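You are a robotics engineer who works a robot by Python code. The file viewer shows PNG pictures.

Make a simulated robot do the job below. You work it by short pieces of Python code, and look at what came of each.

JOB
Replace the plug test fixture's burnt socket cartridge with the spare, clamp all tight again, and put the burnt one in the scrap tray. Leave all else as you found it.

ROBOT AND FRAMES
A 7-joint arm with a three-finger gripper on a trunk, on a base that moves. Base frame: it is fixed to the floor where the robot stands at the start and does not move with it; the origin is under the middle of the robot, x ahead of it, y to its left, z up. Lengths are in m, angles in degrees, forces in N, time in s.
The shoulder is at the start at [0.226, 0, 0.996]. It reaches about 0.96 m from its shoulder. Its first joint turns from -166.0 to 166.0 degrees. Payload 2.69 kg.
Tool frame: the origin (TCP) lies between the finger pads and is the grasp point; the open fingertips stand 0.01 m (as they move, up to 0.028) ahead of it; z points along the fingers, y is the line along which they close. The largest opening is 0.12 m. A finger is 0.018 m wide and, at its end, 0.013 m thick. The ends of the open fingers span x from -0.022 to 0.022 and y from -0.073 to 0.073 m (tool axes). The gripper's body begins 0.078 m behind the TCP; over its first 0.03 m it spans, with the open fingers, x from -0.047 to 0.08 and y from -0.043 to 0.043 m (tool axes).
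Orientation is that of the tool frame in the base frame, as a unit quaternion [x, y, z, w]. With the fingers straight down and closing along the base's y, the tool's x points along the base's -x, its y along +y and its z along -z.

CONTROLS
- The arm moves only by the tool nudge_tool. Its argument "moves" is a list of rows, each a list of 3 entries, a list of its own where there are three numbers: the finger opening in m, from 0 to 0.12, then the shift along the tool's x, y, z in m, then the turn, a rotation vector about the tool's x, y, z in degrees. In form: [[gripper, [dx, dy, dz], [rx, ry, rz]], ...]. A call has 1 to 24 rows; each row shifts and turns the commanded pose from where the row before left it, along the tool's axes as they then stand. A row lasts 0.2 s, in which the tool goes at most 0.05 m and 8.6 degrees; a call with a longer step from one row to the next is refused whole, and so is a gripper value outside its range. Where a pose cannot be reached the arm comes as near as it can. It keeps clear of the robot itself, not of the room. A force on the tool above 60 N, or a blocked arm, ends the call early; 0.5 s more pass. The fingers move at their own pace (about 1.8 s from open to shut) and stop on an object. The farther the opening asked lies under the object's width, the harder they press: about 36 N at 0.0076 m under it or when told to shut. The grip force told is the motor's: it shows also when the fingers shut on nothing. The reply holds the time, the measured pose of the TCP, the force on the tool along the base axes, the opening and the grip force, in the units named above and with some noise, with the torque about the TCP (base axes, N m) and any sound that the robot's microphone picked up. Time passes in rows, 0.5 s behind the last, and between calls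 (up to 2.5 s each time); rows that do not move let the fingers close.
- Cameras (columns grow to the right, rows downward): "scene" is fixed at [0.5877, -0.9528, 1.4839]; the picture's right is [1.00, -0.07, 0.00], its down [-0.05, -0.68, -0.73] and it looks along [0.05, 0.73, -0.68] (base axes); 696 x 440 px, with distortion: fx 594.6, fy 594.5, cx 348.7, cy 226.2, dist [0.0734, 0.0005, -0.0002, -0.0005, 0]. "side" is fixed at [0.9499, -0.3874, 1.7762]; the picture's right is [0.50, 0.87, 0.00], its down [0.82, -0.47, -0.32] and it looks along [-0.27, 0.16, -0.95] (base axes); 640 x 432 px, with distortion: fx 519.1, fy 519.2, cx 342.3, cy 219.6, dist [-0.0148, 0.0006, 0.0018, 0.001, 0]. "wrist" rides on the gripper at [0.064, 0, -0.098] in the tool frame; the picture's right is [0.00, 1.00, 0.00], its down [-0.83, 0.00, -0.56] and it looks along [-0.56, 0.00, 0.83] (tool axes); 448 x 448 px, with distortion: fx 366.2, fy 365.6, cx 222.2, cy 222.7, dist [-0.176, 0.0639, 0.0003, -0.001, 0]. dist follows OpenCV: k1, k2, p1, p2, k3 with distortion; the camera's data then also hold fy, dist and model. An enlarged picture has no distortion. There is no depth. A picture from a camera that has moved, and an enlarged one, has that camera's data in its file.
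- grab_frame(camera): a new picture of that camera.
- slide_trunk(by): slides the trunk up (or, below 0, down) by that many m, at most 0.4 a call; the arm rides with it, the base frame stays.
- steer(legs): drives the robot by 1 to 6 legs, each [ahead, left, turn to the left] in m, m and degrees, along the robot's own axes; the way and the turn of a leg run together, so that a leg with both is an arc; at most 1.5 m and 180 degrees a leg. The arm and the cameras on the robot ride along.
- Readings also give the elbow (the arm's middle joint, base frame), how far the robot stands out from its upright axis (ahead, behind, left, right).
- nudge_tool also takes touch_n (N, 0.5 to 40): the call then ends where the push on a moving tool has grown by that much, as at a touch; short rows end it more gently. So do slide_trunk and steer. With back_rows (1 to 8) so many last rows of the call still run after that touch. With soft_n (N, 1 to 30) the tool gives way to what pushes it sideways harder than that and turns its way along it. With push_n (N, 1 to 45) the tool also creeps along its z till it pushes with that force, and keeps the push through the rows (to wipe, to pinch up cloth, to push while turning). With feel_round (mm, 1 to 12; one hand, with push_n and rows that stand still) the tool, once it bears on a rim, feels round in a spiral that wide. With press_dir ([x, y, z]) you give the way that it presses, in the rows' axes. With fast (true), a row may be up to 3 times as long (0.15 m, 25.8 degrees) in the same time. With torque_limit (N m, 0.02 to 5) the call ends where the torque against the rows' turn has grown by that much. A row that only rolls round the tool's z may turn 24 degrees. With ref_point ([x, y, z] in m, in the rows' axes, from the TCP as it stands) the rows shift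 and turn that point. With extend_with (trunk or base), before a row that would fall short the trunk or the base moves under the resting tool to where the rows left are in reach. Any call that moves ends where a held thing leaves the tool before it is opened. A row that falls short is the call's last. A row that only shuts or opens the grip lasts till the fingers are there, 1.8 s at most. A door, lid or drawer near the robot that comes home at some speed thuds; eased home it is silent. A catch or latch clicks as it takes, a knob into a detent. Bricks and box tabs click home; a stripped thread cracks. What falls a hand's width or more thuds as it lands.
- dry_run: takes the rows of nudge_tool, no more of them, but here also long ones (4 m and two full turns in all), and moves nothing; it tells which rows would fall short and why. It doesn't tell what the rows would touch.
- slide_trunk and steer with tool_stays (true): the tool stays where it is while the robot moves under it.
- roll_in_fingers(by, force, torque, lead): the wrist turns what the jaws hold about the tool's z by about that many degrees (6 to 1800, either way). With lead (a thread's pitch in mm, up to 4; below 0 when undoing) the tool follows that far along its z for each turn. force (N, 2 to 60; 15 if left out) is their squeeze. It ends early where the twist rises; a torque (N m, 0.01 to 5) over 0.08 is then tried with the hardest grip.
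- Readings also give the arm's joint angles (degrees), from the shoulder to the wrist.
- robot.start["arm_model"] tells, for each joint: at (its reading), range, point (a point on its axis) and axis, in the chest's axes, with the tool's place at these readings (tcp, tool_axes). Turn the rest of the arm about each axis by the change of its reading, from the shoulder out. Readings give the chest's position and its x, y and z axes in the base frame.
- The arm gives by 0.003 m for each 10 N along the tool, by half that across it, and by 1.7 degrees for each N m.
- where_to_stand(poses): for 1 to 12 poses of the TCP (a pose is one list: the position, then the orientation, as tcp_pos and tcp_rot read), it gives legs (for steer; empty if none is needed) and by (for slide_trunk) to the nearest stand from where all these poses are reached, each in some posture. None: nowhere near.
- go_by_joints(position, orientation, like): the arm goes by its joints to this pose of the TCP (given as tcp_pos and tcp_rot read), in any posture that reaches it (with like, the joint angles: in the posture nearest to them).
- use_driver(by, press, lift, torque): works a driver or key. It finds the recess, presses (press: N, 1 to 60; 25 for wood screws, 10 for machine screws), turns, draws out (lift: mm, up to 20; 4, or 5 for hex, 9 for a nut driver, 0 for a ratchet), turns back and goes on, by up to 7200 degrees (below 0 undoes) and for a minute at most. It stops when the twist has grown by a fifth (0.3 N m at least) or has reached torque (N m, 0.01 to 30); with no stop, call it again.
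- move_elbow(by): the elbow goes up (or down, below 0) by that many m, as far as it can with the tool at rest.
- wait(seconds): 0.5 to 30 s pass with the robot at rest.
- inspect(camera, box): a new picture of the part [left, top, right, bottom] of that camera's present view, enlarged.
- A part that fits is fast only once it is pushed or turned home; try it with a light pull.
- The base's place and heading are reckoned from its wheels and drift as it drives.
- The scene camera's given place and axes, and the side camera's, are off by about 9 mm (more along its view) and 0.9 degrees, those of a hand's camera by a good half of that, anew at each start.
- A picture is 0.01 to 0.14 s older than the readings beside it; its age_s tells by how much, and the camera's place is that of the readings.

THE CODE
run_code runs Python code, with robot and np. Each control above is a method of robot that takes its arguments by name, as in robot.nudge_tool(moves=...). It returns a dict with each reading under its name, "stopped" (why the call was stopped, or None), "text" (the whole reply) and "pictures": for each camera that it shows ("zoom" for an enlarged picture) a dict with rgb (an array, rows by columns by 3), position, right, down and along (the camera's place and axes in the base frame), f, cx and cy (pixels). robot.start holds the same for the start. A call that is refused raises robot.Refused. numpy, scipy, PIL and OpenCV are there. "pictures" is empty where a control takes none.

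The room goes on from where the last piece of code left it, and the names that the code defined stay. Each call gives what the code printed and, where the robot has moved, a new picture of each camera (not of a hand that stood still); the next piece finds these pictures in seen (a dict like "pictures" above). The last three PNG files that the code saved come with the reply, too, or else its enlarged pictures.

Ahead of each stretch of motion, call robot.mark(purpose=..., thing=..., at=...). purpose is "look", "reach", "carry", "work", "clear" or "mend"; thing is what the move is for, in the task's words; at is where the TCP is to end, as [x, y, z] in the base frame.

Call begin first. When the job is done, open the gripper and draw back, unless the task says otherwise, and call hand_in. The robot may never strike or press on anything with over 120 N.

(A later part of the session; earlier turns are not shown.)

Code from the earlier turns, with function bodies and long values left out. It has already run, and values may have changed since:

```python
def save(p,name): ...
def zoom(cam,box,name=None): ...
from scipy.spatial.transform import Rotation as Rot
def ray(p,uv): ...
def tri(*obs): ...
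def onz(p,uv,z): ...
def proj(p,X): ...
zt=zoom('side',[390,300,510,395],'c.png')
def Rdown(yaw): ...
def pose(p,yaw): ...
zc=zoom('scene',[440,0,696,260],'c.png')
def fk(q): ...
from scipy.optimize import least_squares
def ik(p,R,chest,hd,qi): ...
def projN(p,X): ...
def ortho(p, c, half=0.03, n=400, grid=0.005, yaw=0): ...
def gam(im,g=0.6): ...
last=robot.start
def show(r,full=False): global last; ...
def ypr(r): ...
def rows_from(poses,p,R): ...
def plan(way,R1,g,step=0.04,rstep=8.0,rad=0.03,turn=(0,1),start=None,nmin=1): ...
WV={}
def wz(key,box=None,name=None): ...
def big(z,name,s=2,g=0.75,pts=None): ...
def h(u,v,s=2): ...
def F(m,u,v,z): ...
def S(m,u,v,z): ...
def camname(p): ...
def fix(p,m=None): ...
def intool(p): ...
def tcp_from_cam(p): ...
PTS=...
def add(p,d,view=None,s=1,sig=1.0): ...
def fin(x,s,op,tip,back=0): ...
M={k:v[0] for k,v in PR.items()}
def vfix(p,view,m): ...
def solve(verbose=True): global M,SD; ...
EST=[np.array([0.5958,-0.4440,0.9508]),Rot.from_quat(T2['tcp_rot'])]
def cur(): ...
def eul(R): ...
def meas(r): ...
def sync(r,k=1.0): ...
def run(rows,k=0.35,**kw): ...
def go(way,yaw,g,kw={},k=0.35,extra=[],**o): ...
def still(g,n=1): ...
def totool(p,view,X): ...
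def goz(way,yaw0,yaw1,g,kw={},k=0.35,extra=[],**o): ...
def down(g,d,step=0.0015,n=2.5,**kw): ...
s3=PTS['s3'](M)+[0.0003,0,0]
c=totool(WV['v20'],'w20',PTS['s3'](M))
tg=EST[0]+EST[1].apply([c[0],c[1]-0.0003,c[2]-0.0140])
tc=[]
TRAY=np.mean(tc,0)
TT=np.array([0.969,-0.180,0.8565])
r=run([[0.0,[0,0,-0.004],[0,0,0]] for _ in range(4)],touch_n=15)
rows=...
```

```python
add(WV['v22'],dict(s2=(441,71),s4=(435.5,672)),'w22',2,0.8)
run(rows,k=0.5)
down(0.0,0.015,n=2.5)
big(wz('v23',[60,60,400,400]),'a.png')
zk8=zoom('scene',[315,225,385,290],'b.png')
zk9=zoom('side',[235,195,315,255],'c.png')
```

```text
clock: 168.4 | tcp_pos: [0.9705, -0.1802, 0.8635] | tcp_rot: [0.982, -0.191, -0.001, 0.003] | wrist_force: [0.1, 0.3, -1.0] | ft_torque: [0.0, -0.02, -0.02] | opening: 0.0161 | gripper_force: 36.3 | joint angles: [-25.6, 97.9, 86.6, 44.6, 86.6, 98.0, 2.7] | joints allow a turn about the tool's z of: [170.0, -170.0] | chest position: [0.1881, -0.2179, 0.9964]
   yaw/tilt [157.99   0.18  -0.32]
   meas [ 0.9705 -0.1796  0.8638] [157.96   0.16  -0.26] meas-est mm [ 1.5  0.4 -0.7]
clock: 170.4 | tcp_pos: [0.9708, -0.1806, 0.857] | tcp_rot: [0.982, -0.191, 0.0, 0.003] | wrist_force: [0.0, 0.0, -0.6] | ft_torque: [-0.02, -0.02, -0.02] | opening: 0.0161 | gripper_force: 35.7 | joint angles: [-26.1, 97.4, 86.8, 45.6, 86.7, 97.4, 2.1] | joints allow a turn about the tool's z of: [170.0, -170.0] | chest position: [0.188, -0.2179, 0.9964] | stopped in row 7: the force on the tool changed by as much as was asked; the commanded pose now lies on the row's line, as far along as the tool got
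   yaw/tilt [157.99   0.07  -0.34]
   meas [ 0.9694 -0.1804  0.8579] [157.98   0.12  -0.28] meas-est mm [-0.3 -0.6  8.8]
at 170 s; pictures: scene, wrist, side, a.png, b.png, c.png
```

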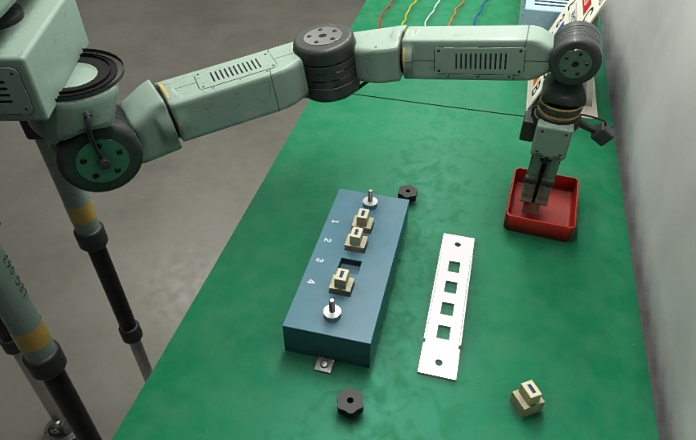

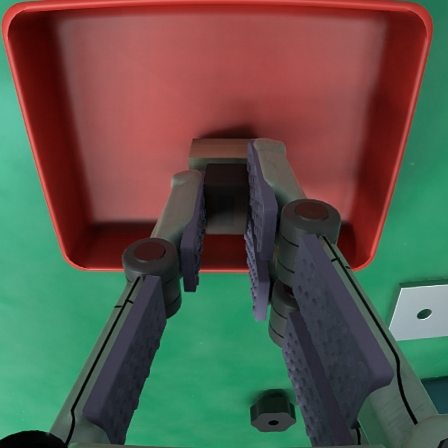

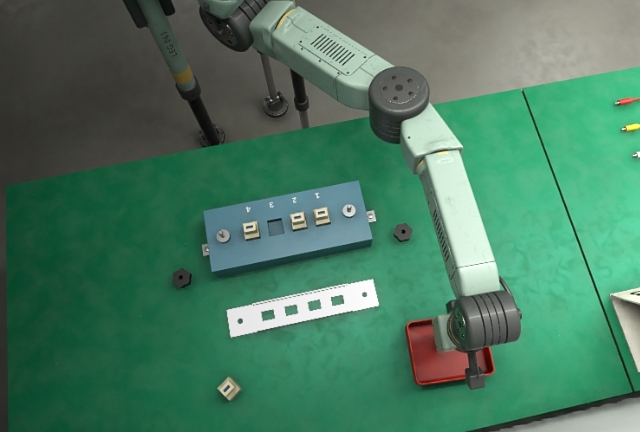

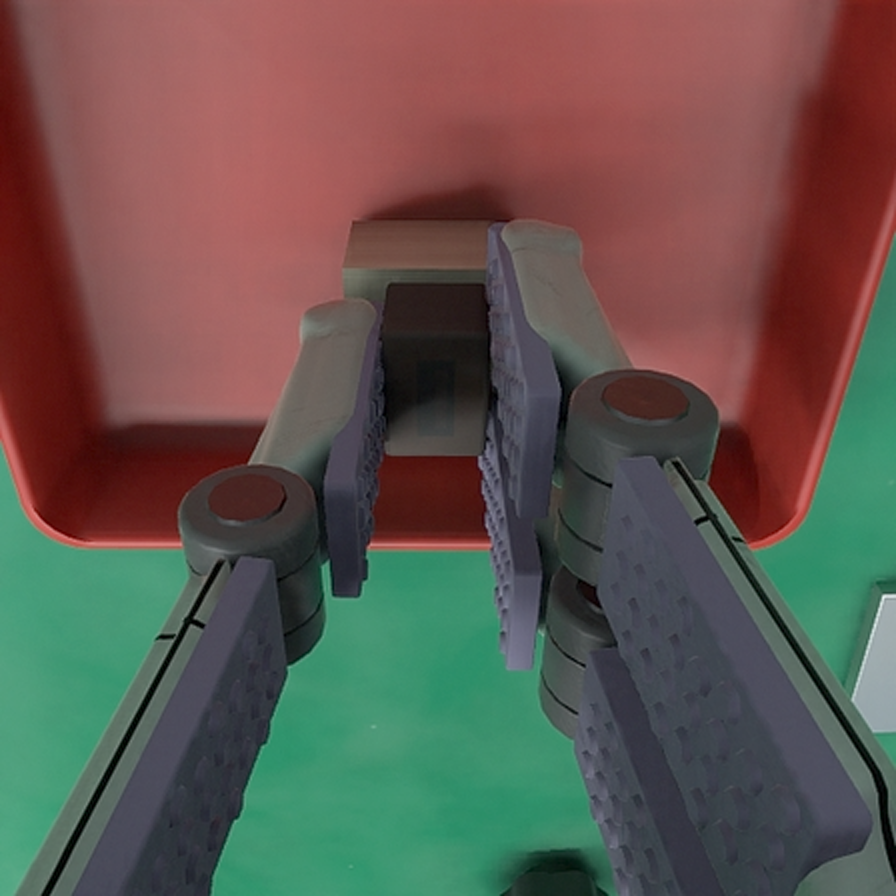

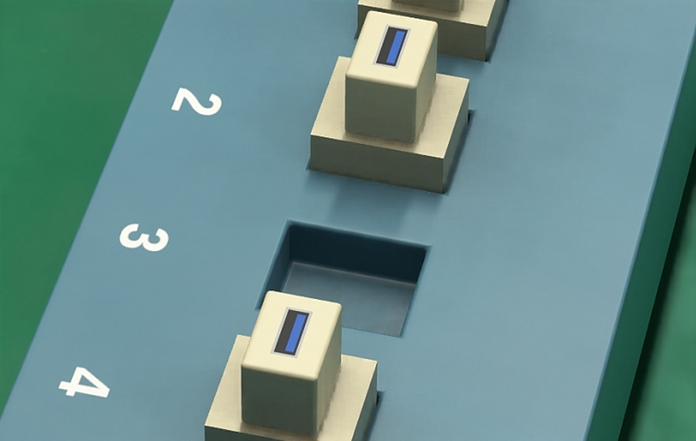

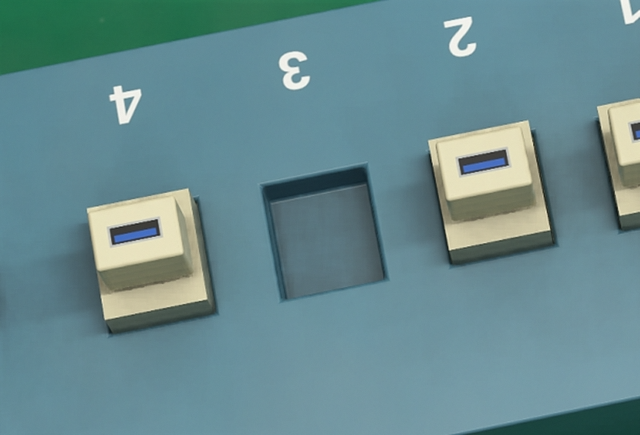

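```python
def uvF(X):
    a=np.radians(M['yaw']);d=X[:2]-[M['cx'],M['cy']];return np.array([d@[np.cos(a),np.sin(a)],d@[-np.sin(a),np.cos(a)],X[2]])
for uv in [(260,184),(367,164),(389,280),(281,302)]: print(uvF(onz(fix(zk9),uv,M['zb'])))
for uv in [(288,220),(432,246),(402,337)]: print(uvF(onz(fix(zk8),uv,M['zb'])))
robot.mark(purpose='clear',thing='burnt socket cartridge',at=[0.969,-0.180,0.89])
run(still(0.034,1),k=0.5)
sp=PTS['st'](M);print(sp,M['syaw'])
robot.mark(purpose='reach',thing='spare socket cartridge',at=[float(sp[0]),float(sp[1]),0.854])
rows=plan([[EST[0][0],EST[0][1],0.91],[sp[0],sp[1],0.905],[sp[0],sp[1],0.865]],Rdown(M['syaw']+90),0.034,rad=0.03,step=0.042,turn=(0.1,0.85))
print(len(rows),robot.dry_run(moves=rows)['text'])
run(rows,k=0.5)
big(wz('v24',[90,60,370,340]),'a.png')
zl=zoom('scene',[480,350,590,440],'b.png');T24=last
```

```text
[-0.0162 -0.036   0.855 ]
[-0.0159 -0.0081  0.855 ]
[ 0.0161 -0.0079  0.855 ]
[ 0.0161 -0.0359  0.855 ]
[-0.0161 -0.0077  0.855 ]
[ 0.0163 -0.0076  0.855 ]
[ 0.0162 -0.0355  0.855 ]
clock: 171.1 | tcp_pos: [0.9707, -0.1806, 0.857] | tcp_rot: [0.982, -0.191, 0.0, 0.003] | wrist_force: [0.1, -0.2, -0.1] | mean force: [-0.23, 0.09, 0.19] | ft_torque: [0.01, -0.02, 0.02] | opening: 0.034 | gripper_force: 0.0 | joint angles: [-26.1, 97.4, 86.7, 45.6, 86.7, 97.4, 2.1] | joints allow a turn about the tool's z of: [170.0, -170.0] | chest position: [0.188, -0.2179, 0.9964]
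   yaw/tilt [157.99   0.07  -0.34]
   meas [ 0.9694 -0.1805  0.8579] [157.98   0.12  -0.28] meas-est mm [-0.1 -0.1  0. ]
[ 0.851  -0.5545  0.84  ] 17.098205940229423
14 every row is in reach
clock: 174.4 | tcp_pos: [0.8506, -0.5539, 0.8628] | tcp_rot: [0.805, -0.593, -0.001, -0.002] | wrist_force: [0.6, -0.5, -0.2] | ft_torque: [-0.04, 0.02, 0.01] | opening: 0.034 | gripper_force: 0.0 | joint angles: [1.9, 98.5, 87.1, 57.7, 84.5, 97.2, 12.8] | joints allow a turn about the tool's z of: [150.0, -180.0] | chest position: [0.188, -0.218, 0.9964]
   yaw/tilt [107.25  -0.04   0.25]
   meas [ 0.8502 -0.5544  0.8632] [107.25  -0.05   0.28] meas-est mm [-0.8  0.  -1.8]
at 174 s; pictures: scene, wrist, side, a.png, b.png
```

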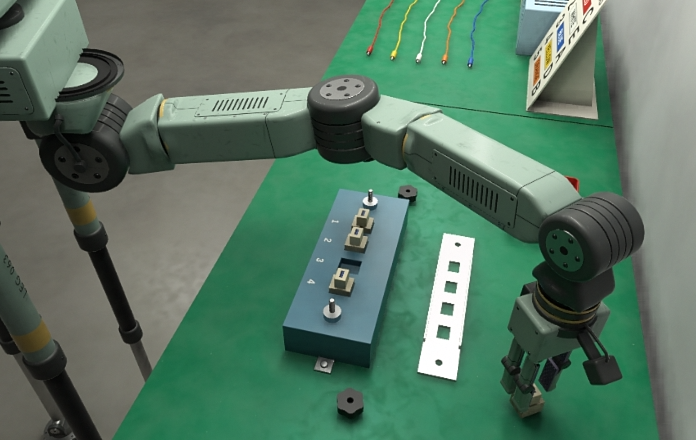

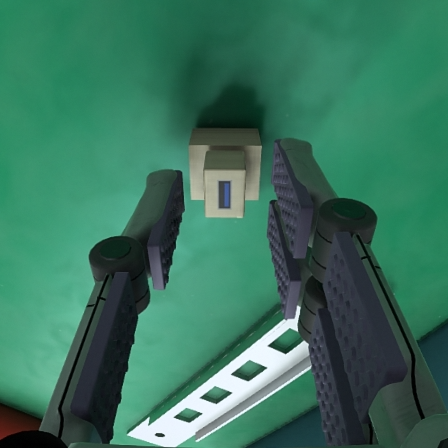

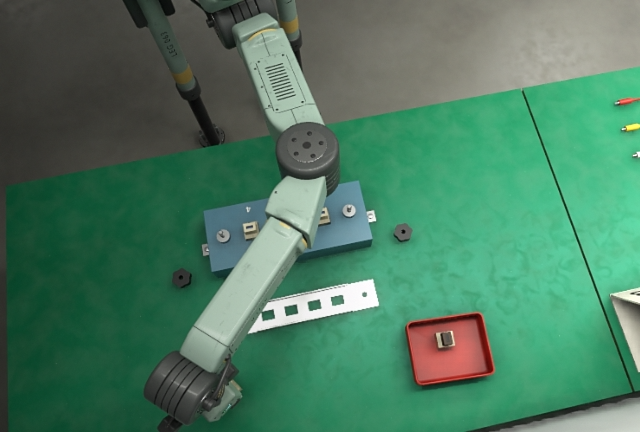

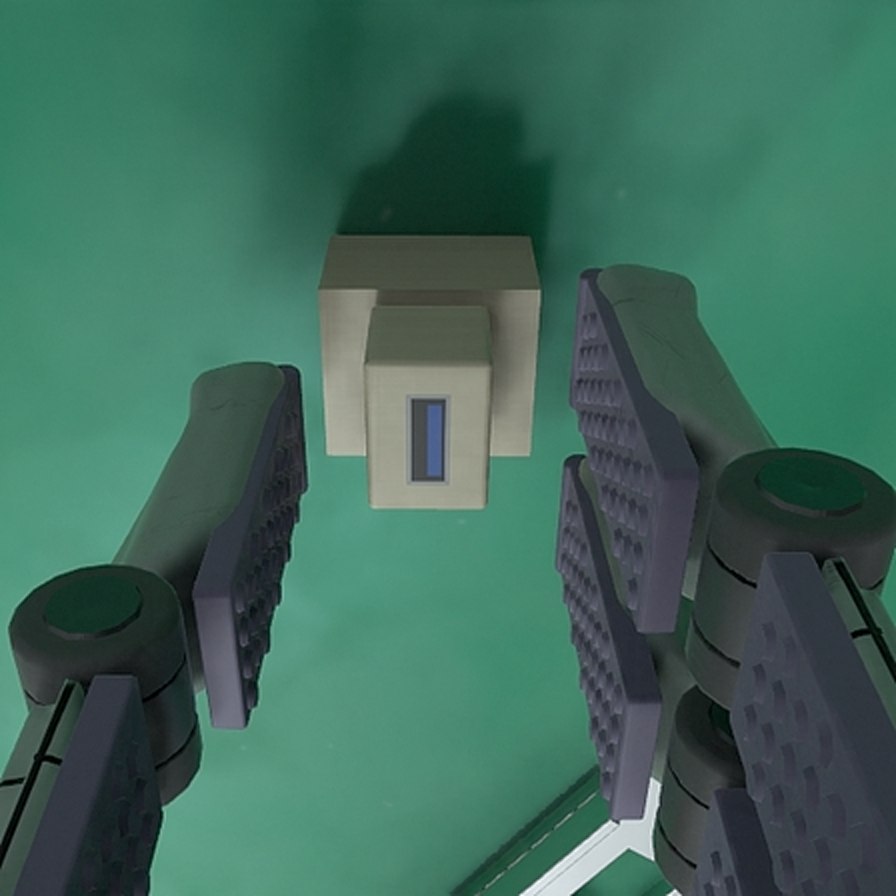

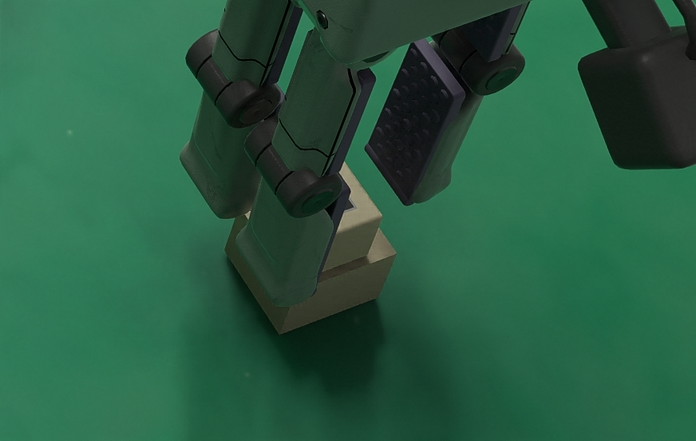

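```python
add(WV['v24'],dict(st=(428,440.5),fAf=(318,289),fAn=(541,289),fBf=(327,456),fBn=(531,456),gAf=(331,236),gAn=(531,236)),'w24',2,0.8)
solve(False)
cb=totool(WV['v21'],'w21',PTS['s3'](M));print('pocket at burnt grip',cb)
c=totool(WV['v24'],'w24',PTS['st'](M));a=totool(WV['v24'],'w24',S(M,0,-0.1,M['ch']));print(c,np.degrees(np.arctan2((a-c)[1],(a-c)[0])),M['syaw'])
tg=EST[0]+EST[1].apply([c[0],c[1]-0.0,c[2]-0.0138]);print(tg)
go([tg],M['syaw']+90,0.028,step=0.012,extra=still(0.0,1))
big(wz('v25',[90,60,370,340]),'a.png');T25=last
```

```text
rms 0.49984763919013836
  big side tAf None [-2.2625  0.1063]
pocket at burnt grip [-0.     -0.0001  0.0132]
[ 0.0008 -0.0009  0.0233] 0.08547395084077543 17.14874875007113
[ 0.8517 -0.5549  0.8545]
4 rows
clock: 176.2 | tcp_pos: [0.8523, -0.5552, 0.8545] | tcp_rot: [0.804, -0.594, 0.0, 0.001] | wrist_force: [0.0, -0.3, 0.0] | ft_torque: [-0.02, 0.02, -0.01] | opening: 0.0158 | gripper_force: 36.0 | joint angles: [1.8, 97.7, 87.3, 57.7, 84.7, 96.3, 13.1] | joints allow a turn about the tool's z of: [150.0, -180.0] | chest position: [0.188, -0.2179, 0.9964]
   yaw/tilt [107.09   0.07  -0.09]
   meas [ 0.8515 -0.5546  0.8542] [107.15   0.07  -0.11] meas-est mm [-0.2  0.4 -0.3]
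at 176 s; pictures: scene, wrist, side, a.png
```

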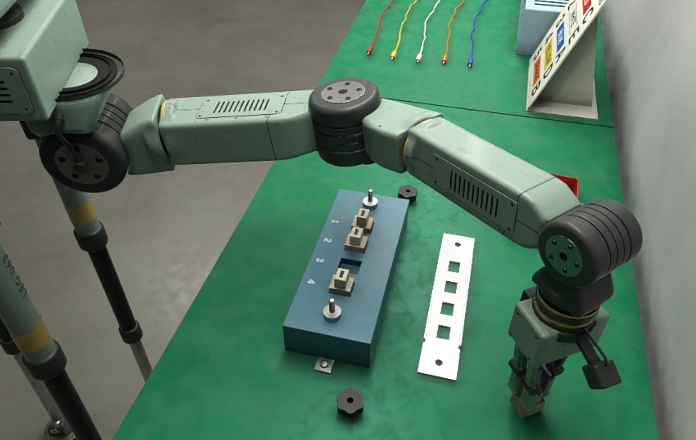

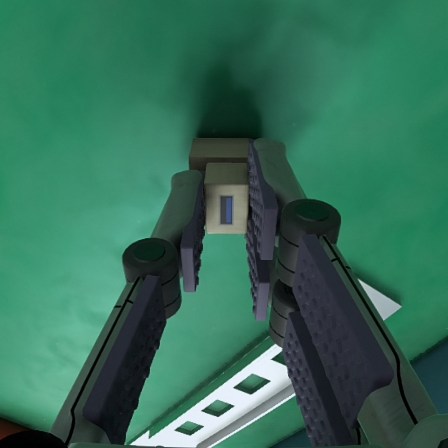

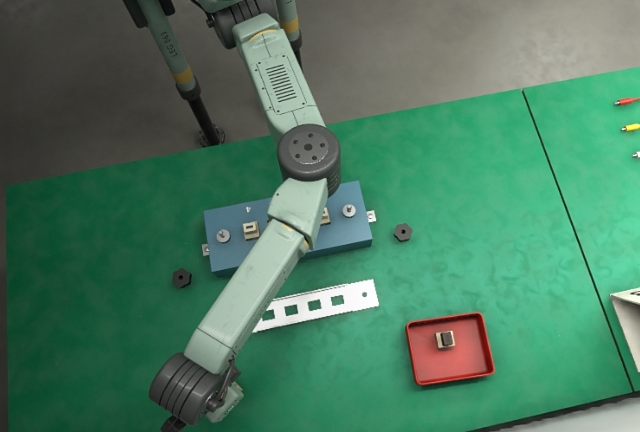

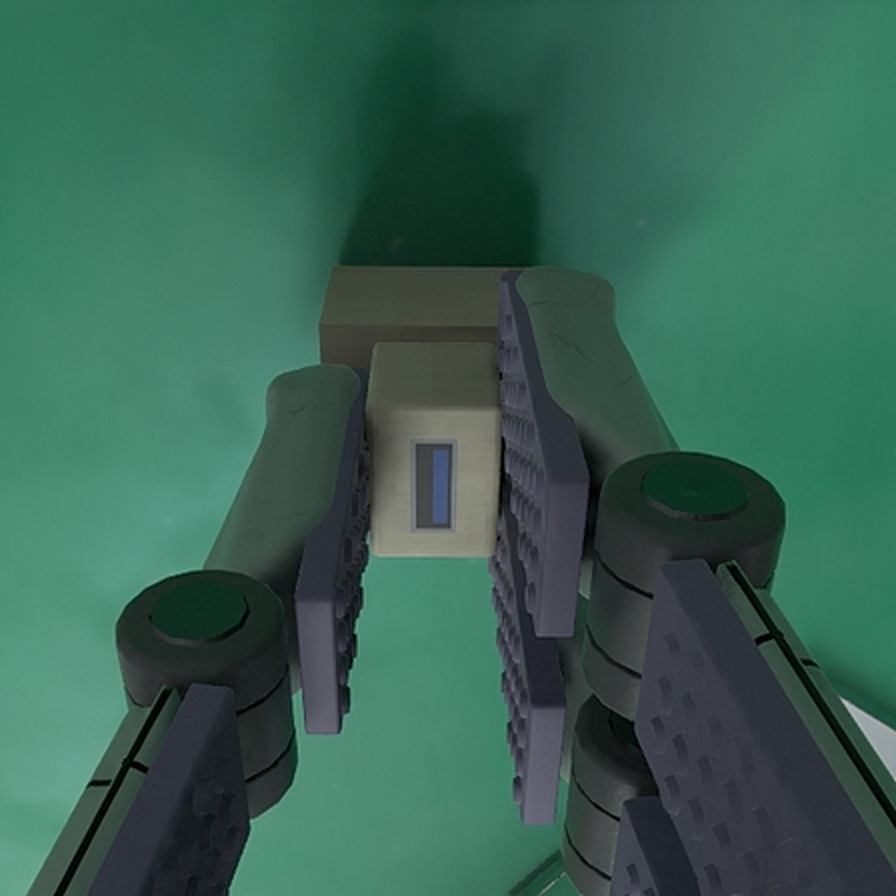

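```python
P3=np.array([0.6406,-0.3477,0.897])
robot.mark(purpose='carry',thing='spare socket cartridge',at=list(map(float,P3)))
rows=plan([[EST[0][0],EST[0][1],0.93],[P3[0],P3[1],0.97],[P3[0],P3[1],0.913]],Rdown(M['yaw']+270),0.0,rad=0.035,step=0.03,turn=(0.02,0.92),rstep=8.5)
print(len(rows),robot.dry_run(moves=rows)['text'])
run(rows,k=0.5)
big(wz('v26',[90,60,370,340]),'a.png');T26=last
zk10=zoom('scene',[300,210,400,300],'b.png')
```

```text
21 every row is in reach
clock: 180.8 | tcp_pos: [0.6418, -0.3454, 0.9098] | tcp_rot: [0.81, 0.587, 0.001, 0.002] | wrist_force: [-0.7, -0.1, -0.1] | ft_torque: [-0.01, -0.03, 0.0] | opening: 0.0158 | gripper_force: 36.0 | joint angles: [-46.2, 109.8, 75.2, 123.2, 65.8, 90.8, -151.5] | joints allow a turn about the tool's z of: [330.0, -20.0] | chest position: [0.1874, -0.2178, 0.9965]
   yaw/tilt [-108.14   -0.23   -0.12]
   meas [ 0.6409 -0.3462  0.9105] [-108.13   -0.24   -0.11] meas-est mm [ 0.3  1.5 -2.5]
at 181 s; pictures: scene, wrist, side, a.png, b.png
```

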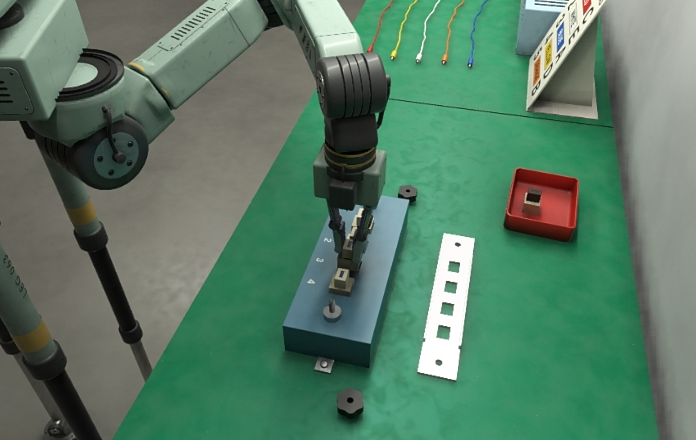

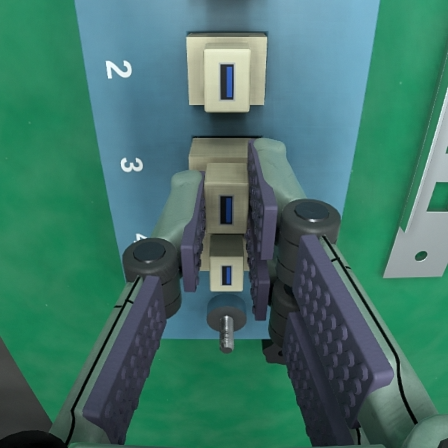

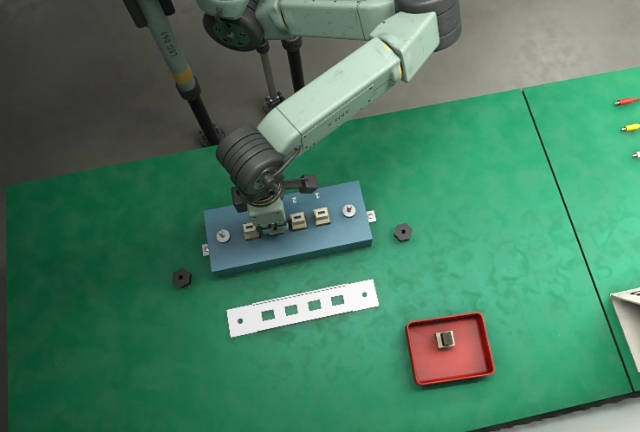

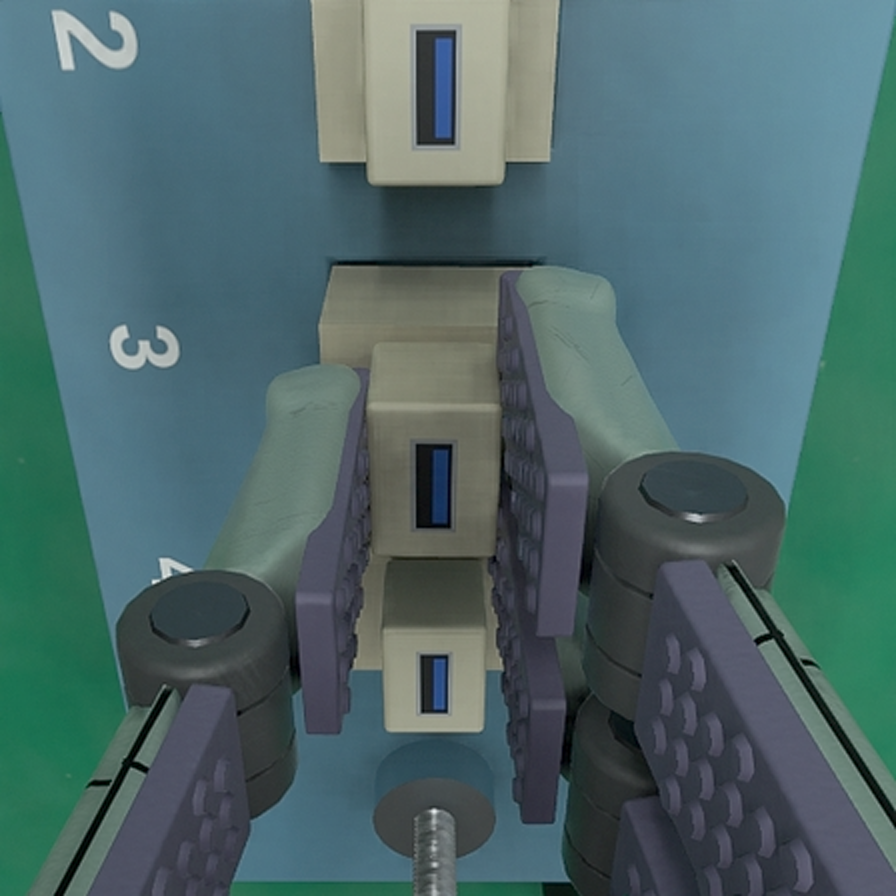

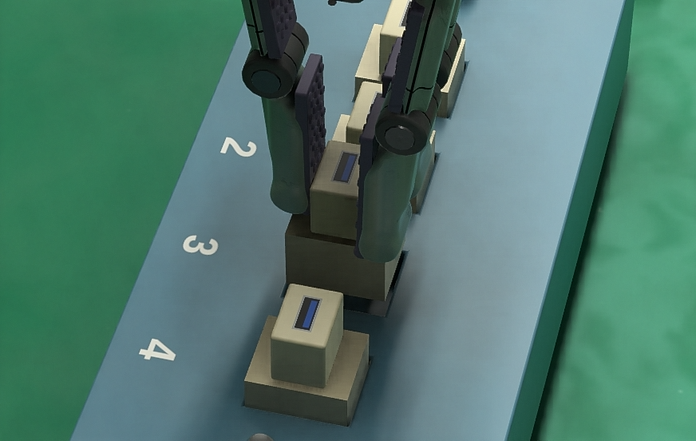

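```python
add(WV['v26'],dict(s2=(436.5,88),s4=(434.5,684)),'w26',2,0.5)
solve(False)
for v,w in (('v21','w21'),('v22','w22'),('v26','w26')):
    print(v,totool(WV[v],w,F(M,0,-0.022,M['zb'])),totool(WV[v],w,F(M,0,-0.122,M['zb'])))
```

```text
rms 0.49927417854304773
  big side tAf None [-2.257   0.1032]
v21 [ 0.     -0.0001  0.042 ] [-0.1    -0.0003  0.042 ]
v22 [0.0003 0.0003 0.058 ] [-0.0997  0.0002  0.0579]
v26 [-0.0011 -0.0001  0.0566] [-0.1011  0.0002  0.0567]
at 181 s; pictures: none, as the robot has not moved
```

```python
rows=[[0.0,[-0.0010,0,0.001],[0,0,-0.25]]]+[[0.0,[0,0,0.0015],[0,0,0]] for _ in range(13)]
run(rows,touch_n=5)
big(wz('v27',[90,60,370,340]),'a.png');T27=last
zk11=zoom('scene',[300,210,400,300],'b.png')
```

```text
clock: 184.0 | tcp_pos: [0.6416, -0.3473, 0.8969] | tcp_rot: [0.81, 0.586, 0.001, 0.0] | wrist_force: [0.5, 0.0, 0.2] | ft_torque: [0.02, 0.0, -0.02] | opening: 0.0158 | gripper_force: 36.0 | joint angles: [-45.8, 109.1, 77.1, 124.0, 67.2, 89.5, -151.9] | joints allow a turn about the tool's z of: [330.0, -20.0] | chest position: [0.1874, -0.2179, 0.9964] | stopped in row 13: the force on the tool changed by as much as was asked; the commanded pose now lies on the row's line, as far along as the tool got
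   yaw/tilt [-108.23   -0.09    0.07]
   meas [ 0.6406 -0.348   0.8976] [-108.22   -0.05    0.03] meas-est mm [ 0.1 -0.1  6.4]
at 184 s; pictures: scene, wrist, side, a.png, b.png
```

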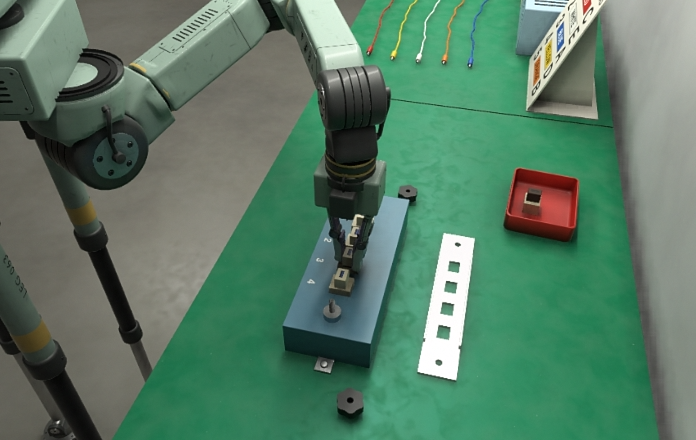

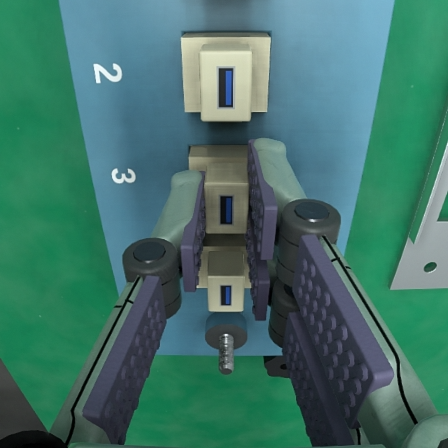

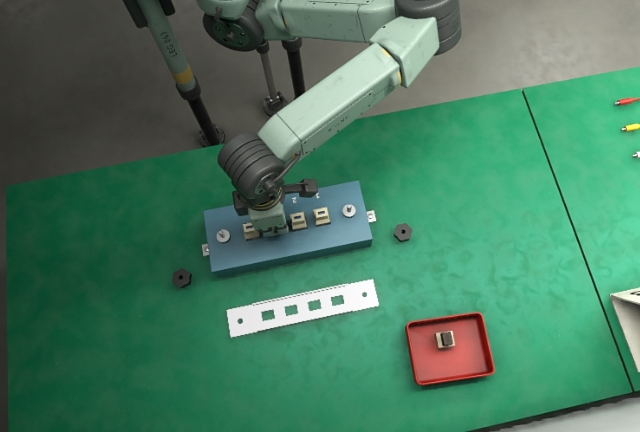

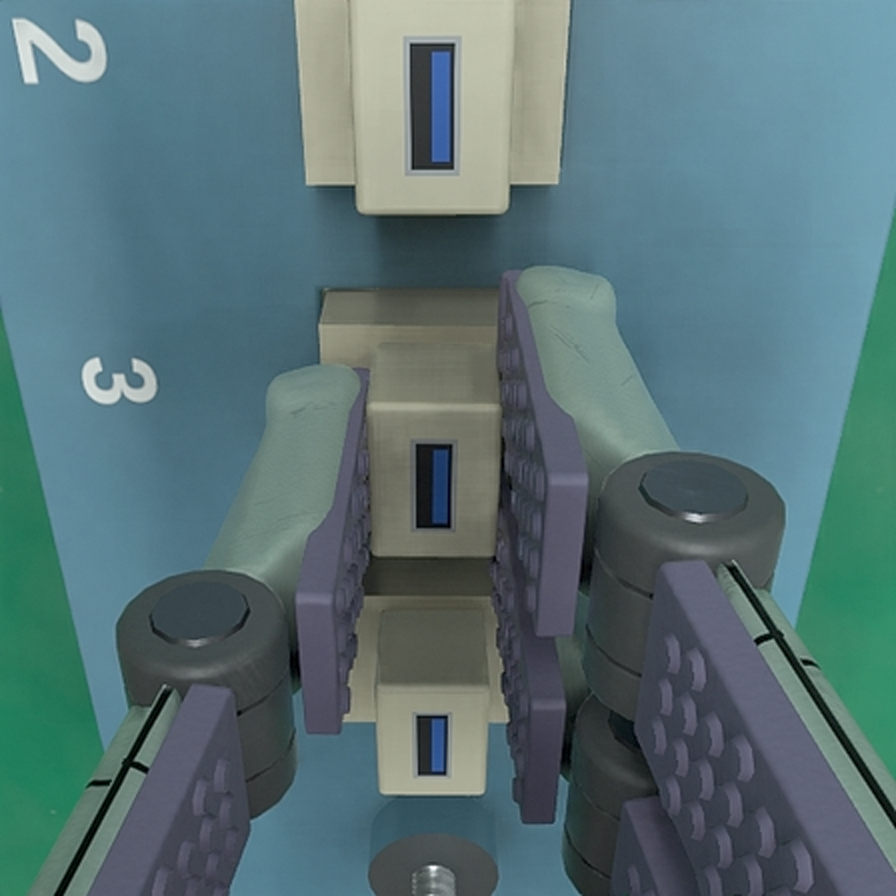

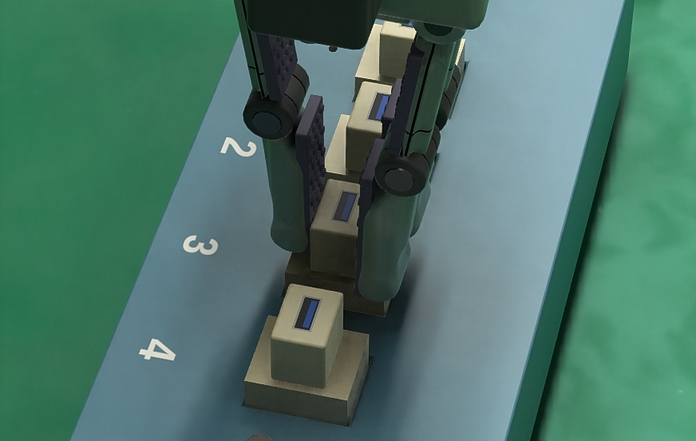

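```python
robot.mark(purpose='clear',thing='spare socket cartridge',at=[0.6406,-0.348,0.93])
run([[0.0,[0,-0.0004,0],[0,0,-0.2]]]+still(0.0,1)+still(0.032,1),k=0.5)
big(wz('v28',[90,60,370,340]),'c.png')
robot.mark(purpose='reach',thing='clamp plate',at=[0.7887,-0.3738,0.8295])
rows=plan([[EST[0][0],EST[0][1],0.942],[0.7888,-0.3738,0.93],[0.7888,-0.3738,0.836]],Rdown(252.15),0.068,rad=0.03,step=0.032)
rows[0][0]=0.032
print(len(rows),robot.dry_run(moves=rows)['text'])
run(rows,k=0.5)
big(wz('v29',[60,60,400,400]),'a.png')
zk12=zoom('scene',[315,225,385,290],'b.png')
```

```text
clock: 185.0 | tcp_pos: [0.6416, -0.3473, 0.8969] | tcp_rot: [0.808, 0.589, 0.002, 0.001] | wrist_force: [0.0, 0.0, -0.4] | mean force: [0.06, 0.24, -0.1] | ft_torque: [0.0, -0.02, 0.02] | opening: 0.0322 | gripper_force: 0.2 | joint angles: [-45.8, 109.2, 77.2, 124.0, 67.2, 89.5, -152.3] | joints allow a turn about the tool's z of: [330.0, -20.0] | chest position: [0.1874, -0.2179, 0.9965]
   yaw/tilt [-107.82   -0.25    0.04]
   meas [ 0.6413 -0.3475  0.8975] [-107.79   -0.16    0.02] meas-est mm [ 1.1  0.4 -0.1]
11 every row is in reach
clock: 187.6 | tcp_pos: [0.7886, -0.3756, 0.835] | tcp_rot: [0.807, 0.59, 0.002, 0.001] | wrist_force: [-0.3, -0.1, 0.2] | ft_torque: [-0.01, 0.01, 0.02] | opening: 0.0679 | gripper_force: 0.1 | joint angles: [-31.5, 103.3, 91.0, 96.8, 77.0, 87.5, -137.1] | joints allow a turn about the tool's z of: [310.0, -40.0] | chest position: [0.1874, -0.2179, 0.9962]
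   yaw/tilt [-107.66   -0.25    0.04]
   meas [ 0.7878 -0.3757  0.835 ] [-107.68   -0.14    0.  ] meas-est mm [-1.  -1.9 -1. ]
at 188 s; pictures: scene, wrist, side, c.png, a.png, b.png
```

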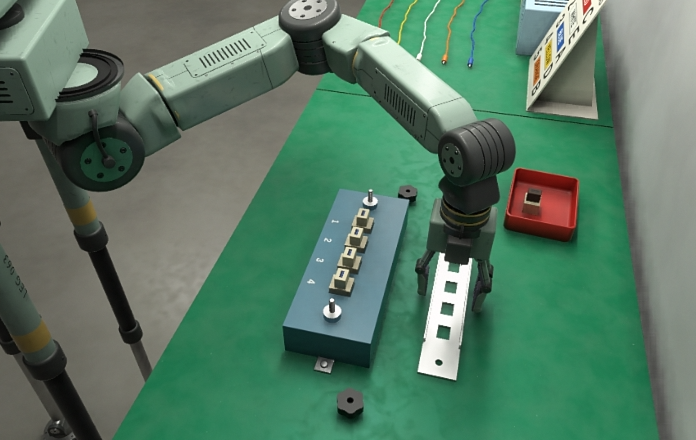

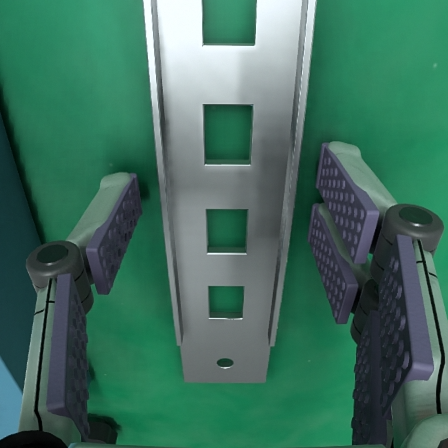

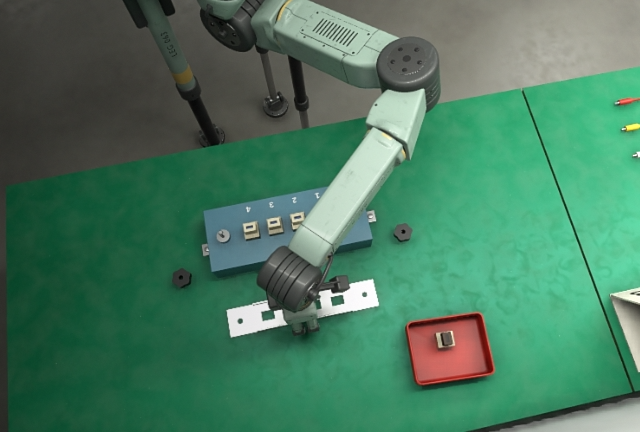

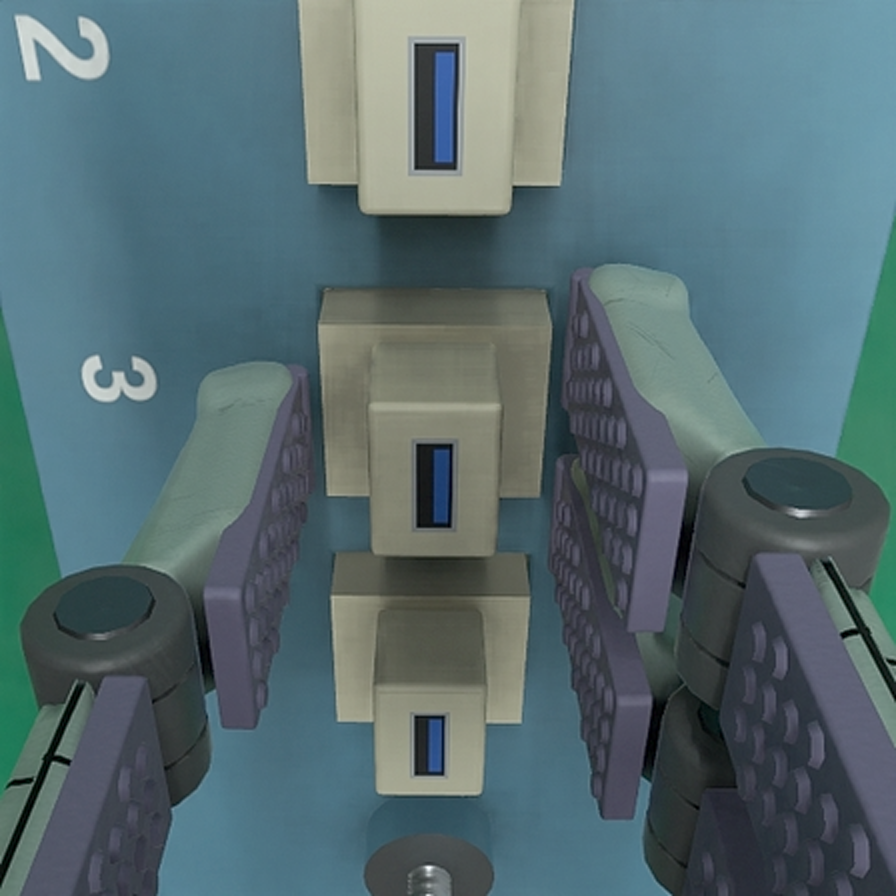

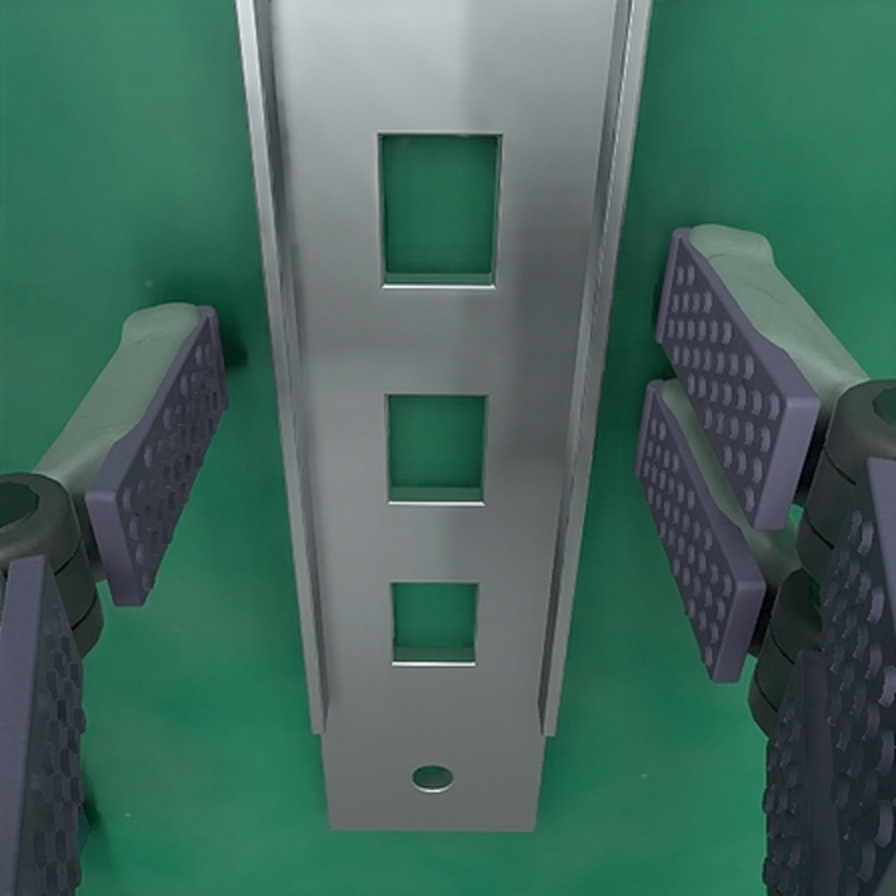

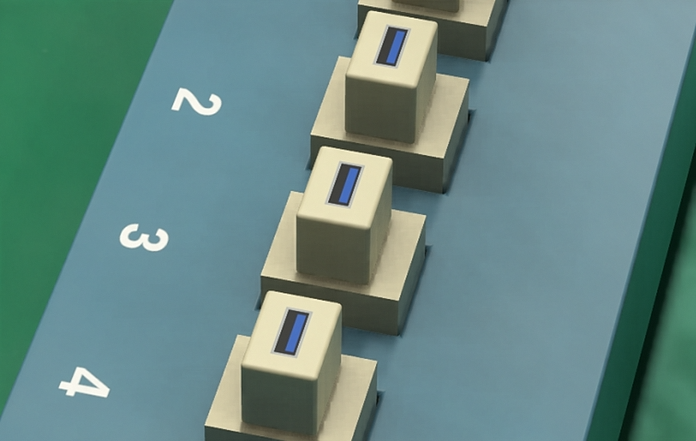

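```python
def platefit(p,win,hole,ends,tilt=False,ws=None):
    q=fix(intool(p))
    def model(x):
        wu,wv=ws if ws else x[6:8]
        P=[]
        for v in (0.022,-0.022,-0.066):
            P+=[[v+wv,-wu,0],[v+wv,wu,0],[v-wv,-wu,0],[v-wv,wu,0]]
        P+=[[-0.118,0,0],[-0.1398,-0.0257,0],[-0.1398,0.0257,0]]
        return Rot.from_rotvec(np.radians(x[3:6])).apply(P)+x[:3]
    uv=np.array([h(*a) for a in win+[hole]+ends])
    s=least_squares(lambda x:np.r_[(projN(q,model(x))-uv).ravel(),x[3:5]*(0.3 if tilt else 30),(x[6:]-0.011)*0.01],[0,0,0.025,0,0,0,0.01,0.012],x_scale=[1e-3]*3+[1]*3+[1e-3]*2)
    print('plate',s.x,'rms',s.fun.std().round(2));return s.x
pf0=platefit(WV['v17'],[(373,155),(503,155),(377,312),(496,312),(384,420),(488,420),(385,531),(484,531),(389,609),(478,609),(390,691),(475,691)],(432.5,804),[(328,856),(537,857)])
pf1=platefit(WV['v29'],[(378,133),(504,133),(382,288),(496,288),(386,394),(488,394),(388,504),(484,504),(391,582),(478,582),(392,665),(475,665)],(433,779),[(329,831),(535,832)],ws=tuple(pf0[6:8]))
tg=EST[0]+EST[1].apply([pf1[0],pf1[1]-pf0[1],pf1[2]-pf0[2]-0.0003]);print(tg)
go([tg],EST[1]*Rot.from_euler('z',pf1[5]-pf0[5],degrees=True),0.060,step=0.012,extra=still(0.040,1))
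big(wz('v30',[60,60,400,400]),'a.png')
```

```text
plate [-0.0007 -0.0001  0.0234  0.0008  0.0015  0.0402  0.0089  0.0121] rms 0.4
plate [ 0.0007  0.0002  0.0293  0.0011 -0.0007  0.1934  0.011   0.011 ] rms 0.36
[ 0.7888 -0.3742  0.8299]
3 rows
clock: 188.9 | tcp_pos: [0.7904, -0.3738, 0.8285] | tcp_rot: [0.807, 0.59, 0.002, 0.001] | wrist_force: [0.3, 0.3, 1.1] | ft_torque: [0.01, 0.0, -0.02] | opening: 0.052 | gripper_force: 34.1 | joint angles: [-31.6, 102.9, 91.5, 97.0, 77.5, 87.0, -137.0] | joints allow a turn about the tool's z of: [310.0, -40.0] | chest position: [0.1875, -0.2179, 0.9962]
   yaw/tilt [-107.66   -0.25    0.04]
   meas [ 0.7893 -0.3738  0.8291] [-107.67   -0.16    0.05] meas-est mm [ 0.4  0.3 -0.9]
at 189 s; pictures: scene, wrist, side, a.png
```

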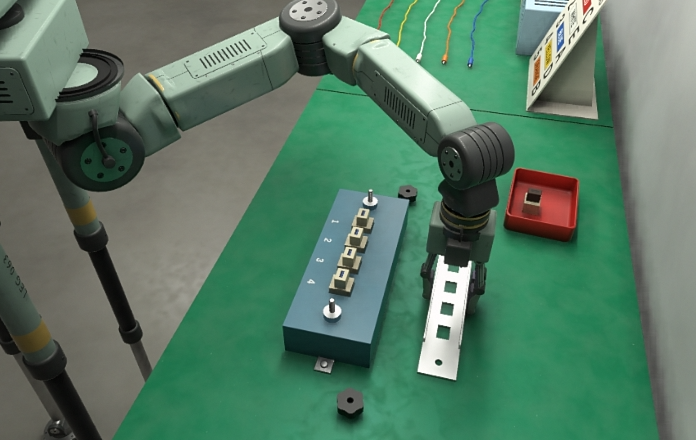

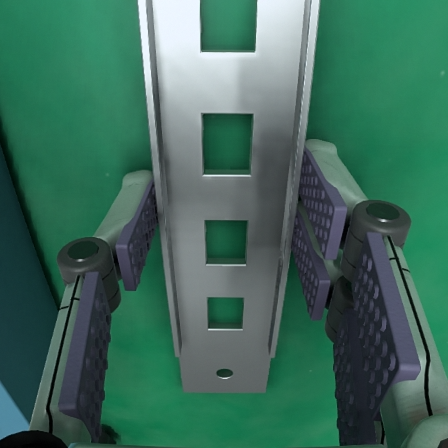

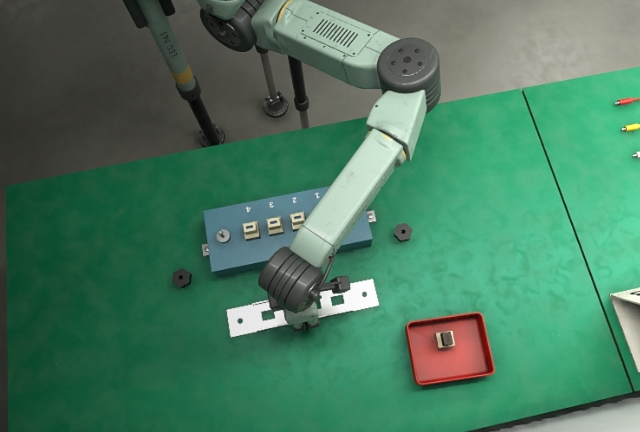

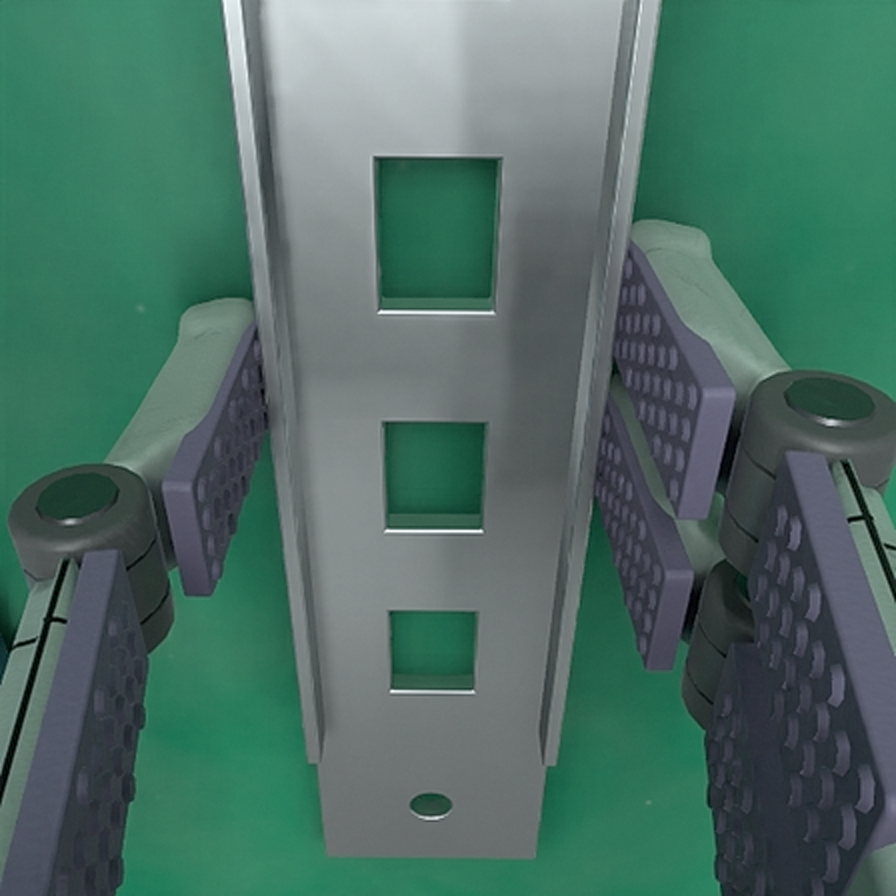

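```python
PC=np.array([0.6476,-0.3266,0.8935])
robot.mark(purpose='carry',thing='clamp plate',at=list(map(float,PC)))
rows=plan([[EST[0][0],EST[0][1],0.938],[PC[0],PC[1],0.938],[PC[0],PC[1],0.921]],EST[1],0.04,rad=0.04,step=0.028)
print(len(rows),robot.dry_run(moves=rows)['text'])
run(rows,k=0.5)
big(wz('v31',[60,60,400,400]),'a.png')
zm1=zoom('scene',[290,255,380,335],'b.png')
zm2=zoom('side',[195,170,385,280],'c.png')
```

```text
12 every row is in reach
clock: 191.7 | tcp_pos: [0.6482, -0.3264, 0.9219] | tcp_rot: [0.807, 0.59, 0.001, 0.0] | wrist_force: [0.6, 0.4, -1.6] | ft_torque: [-0.01, -0.02, 0.01] | opening: 0.052 | gripper_force: 35.7 | joint angles: [-49.3, 110.1, 74.0, 122.3, 64.6, 92.1, -148.5] | joints allow a turn about the tool's z of: [320.0, -30.0] | chest position: [0.1875, -0.2179, 0.9965]
   yaw/tilt [-107.66   -0.09    0.07]
   meas [ 0.6479 -0.3266  0.9212] [-107.65   -0.05    0.06] meas-est mm [ 0.3 -0.   0.2]
at 192 s; pictures: scene, wrist, side, a.png, b.png, c.png
```

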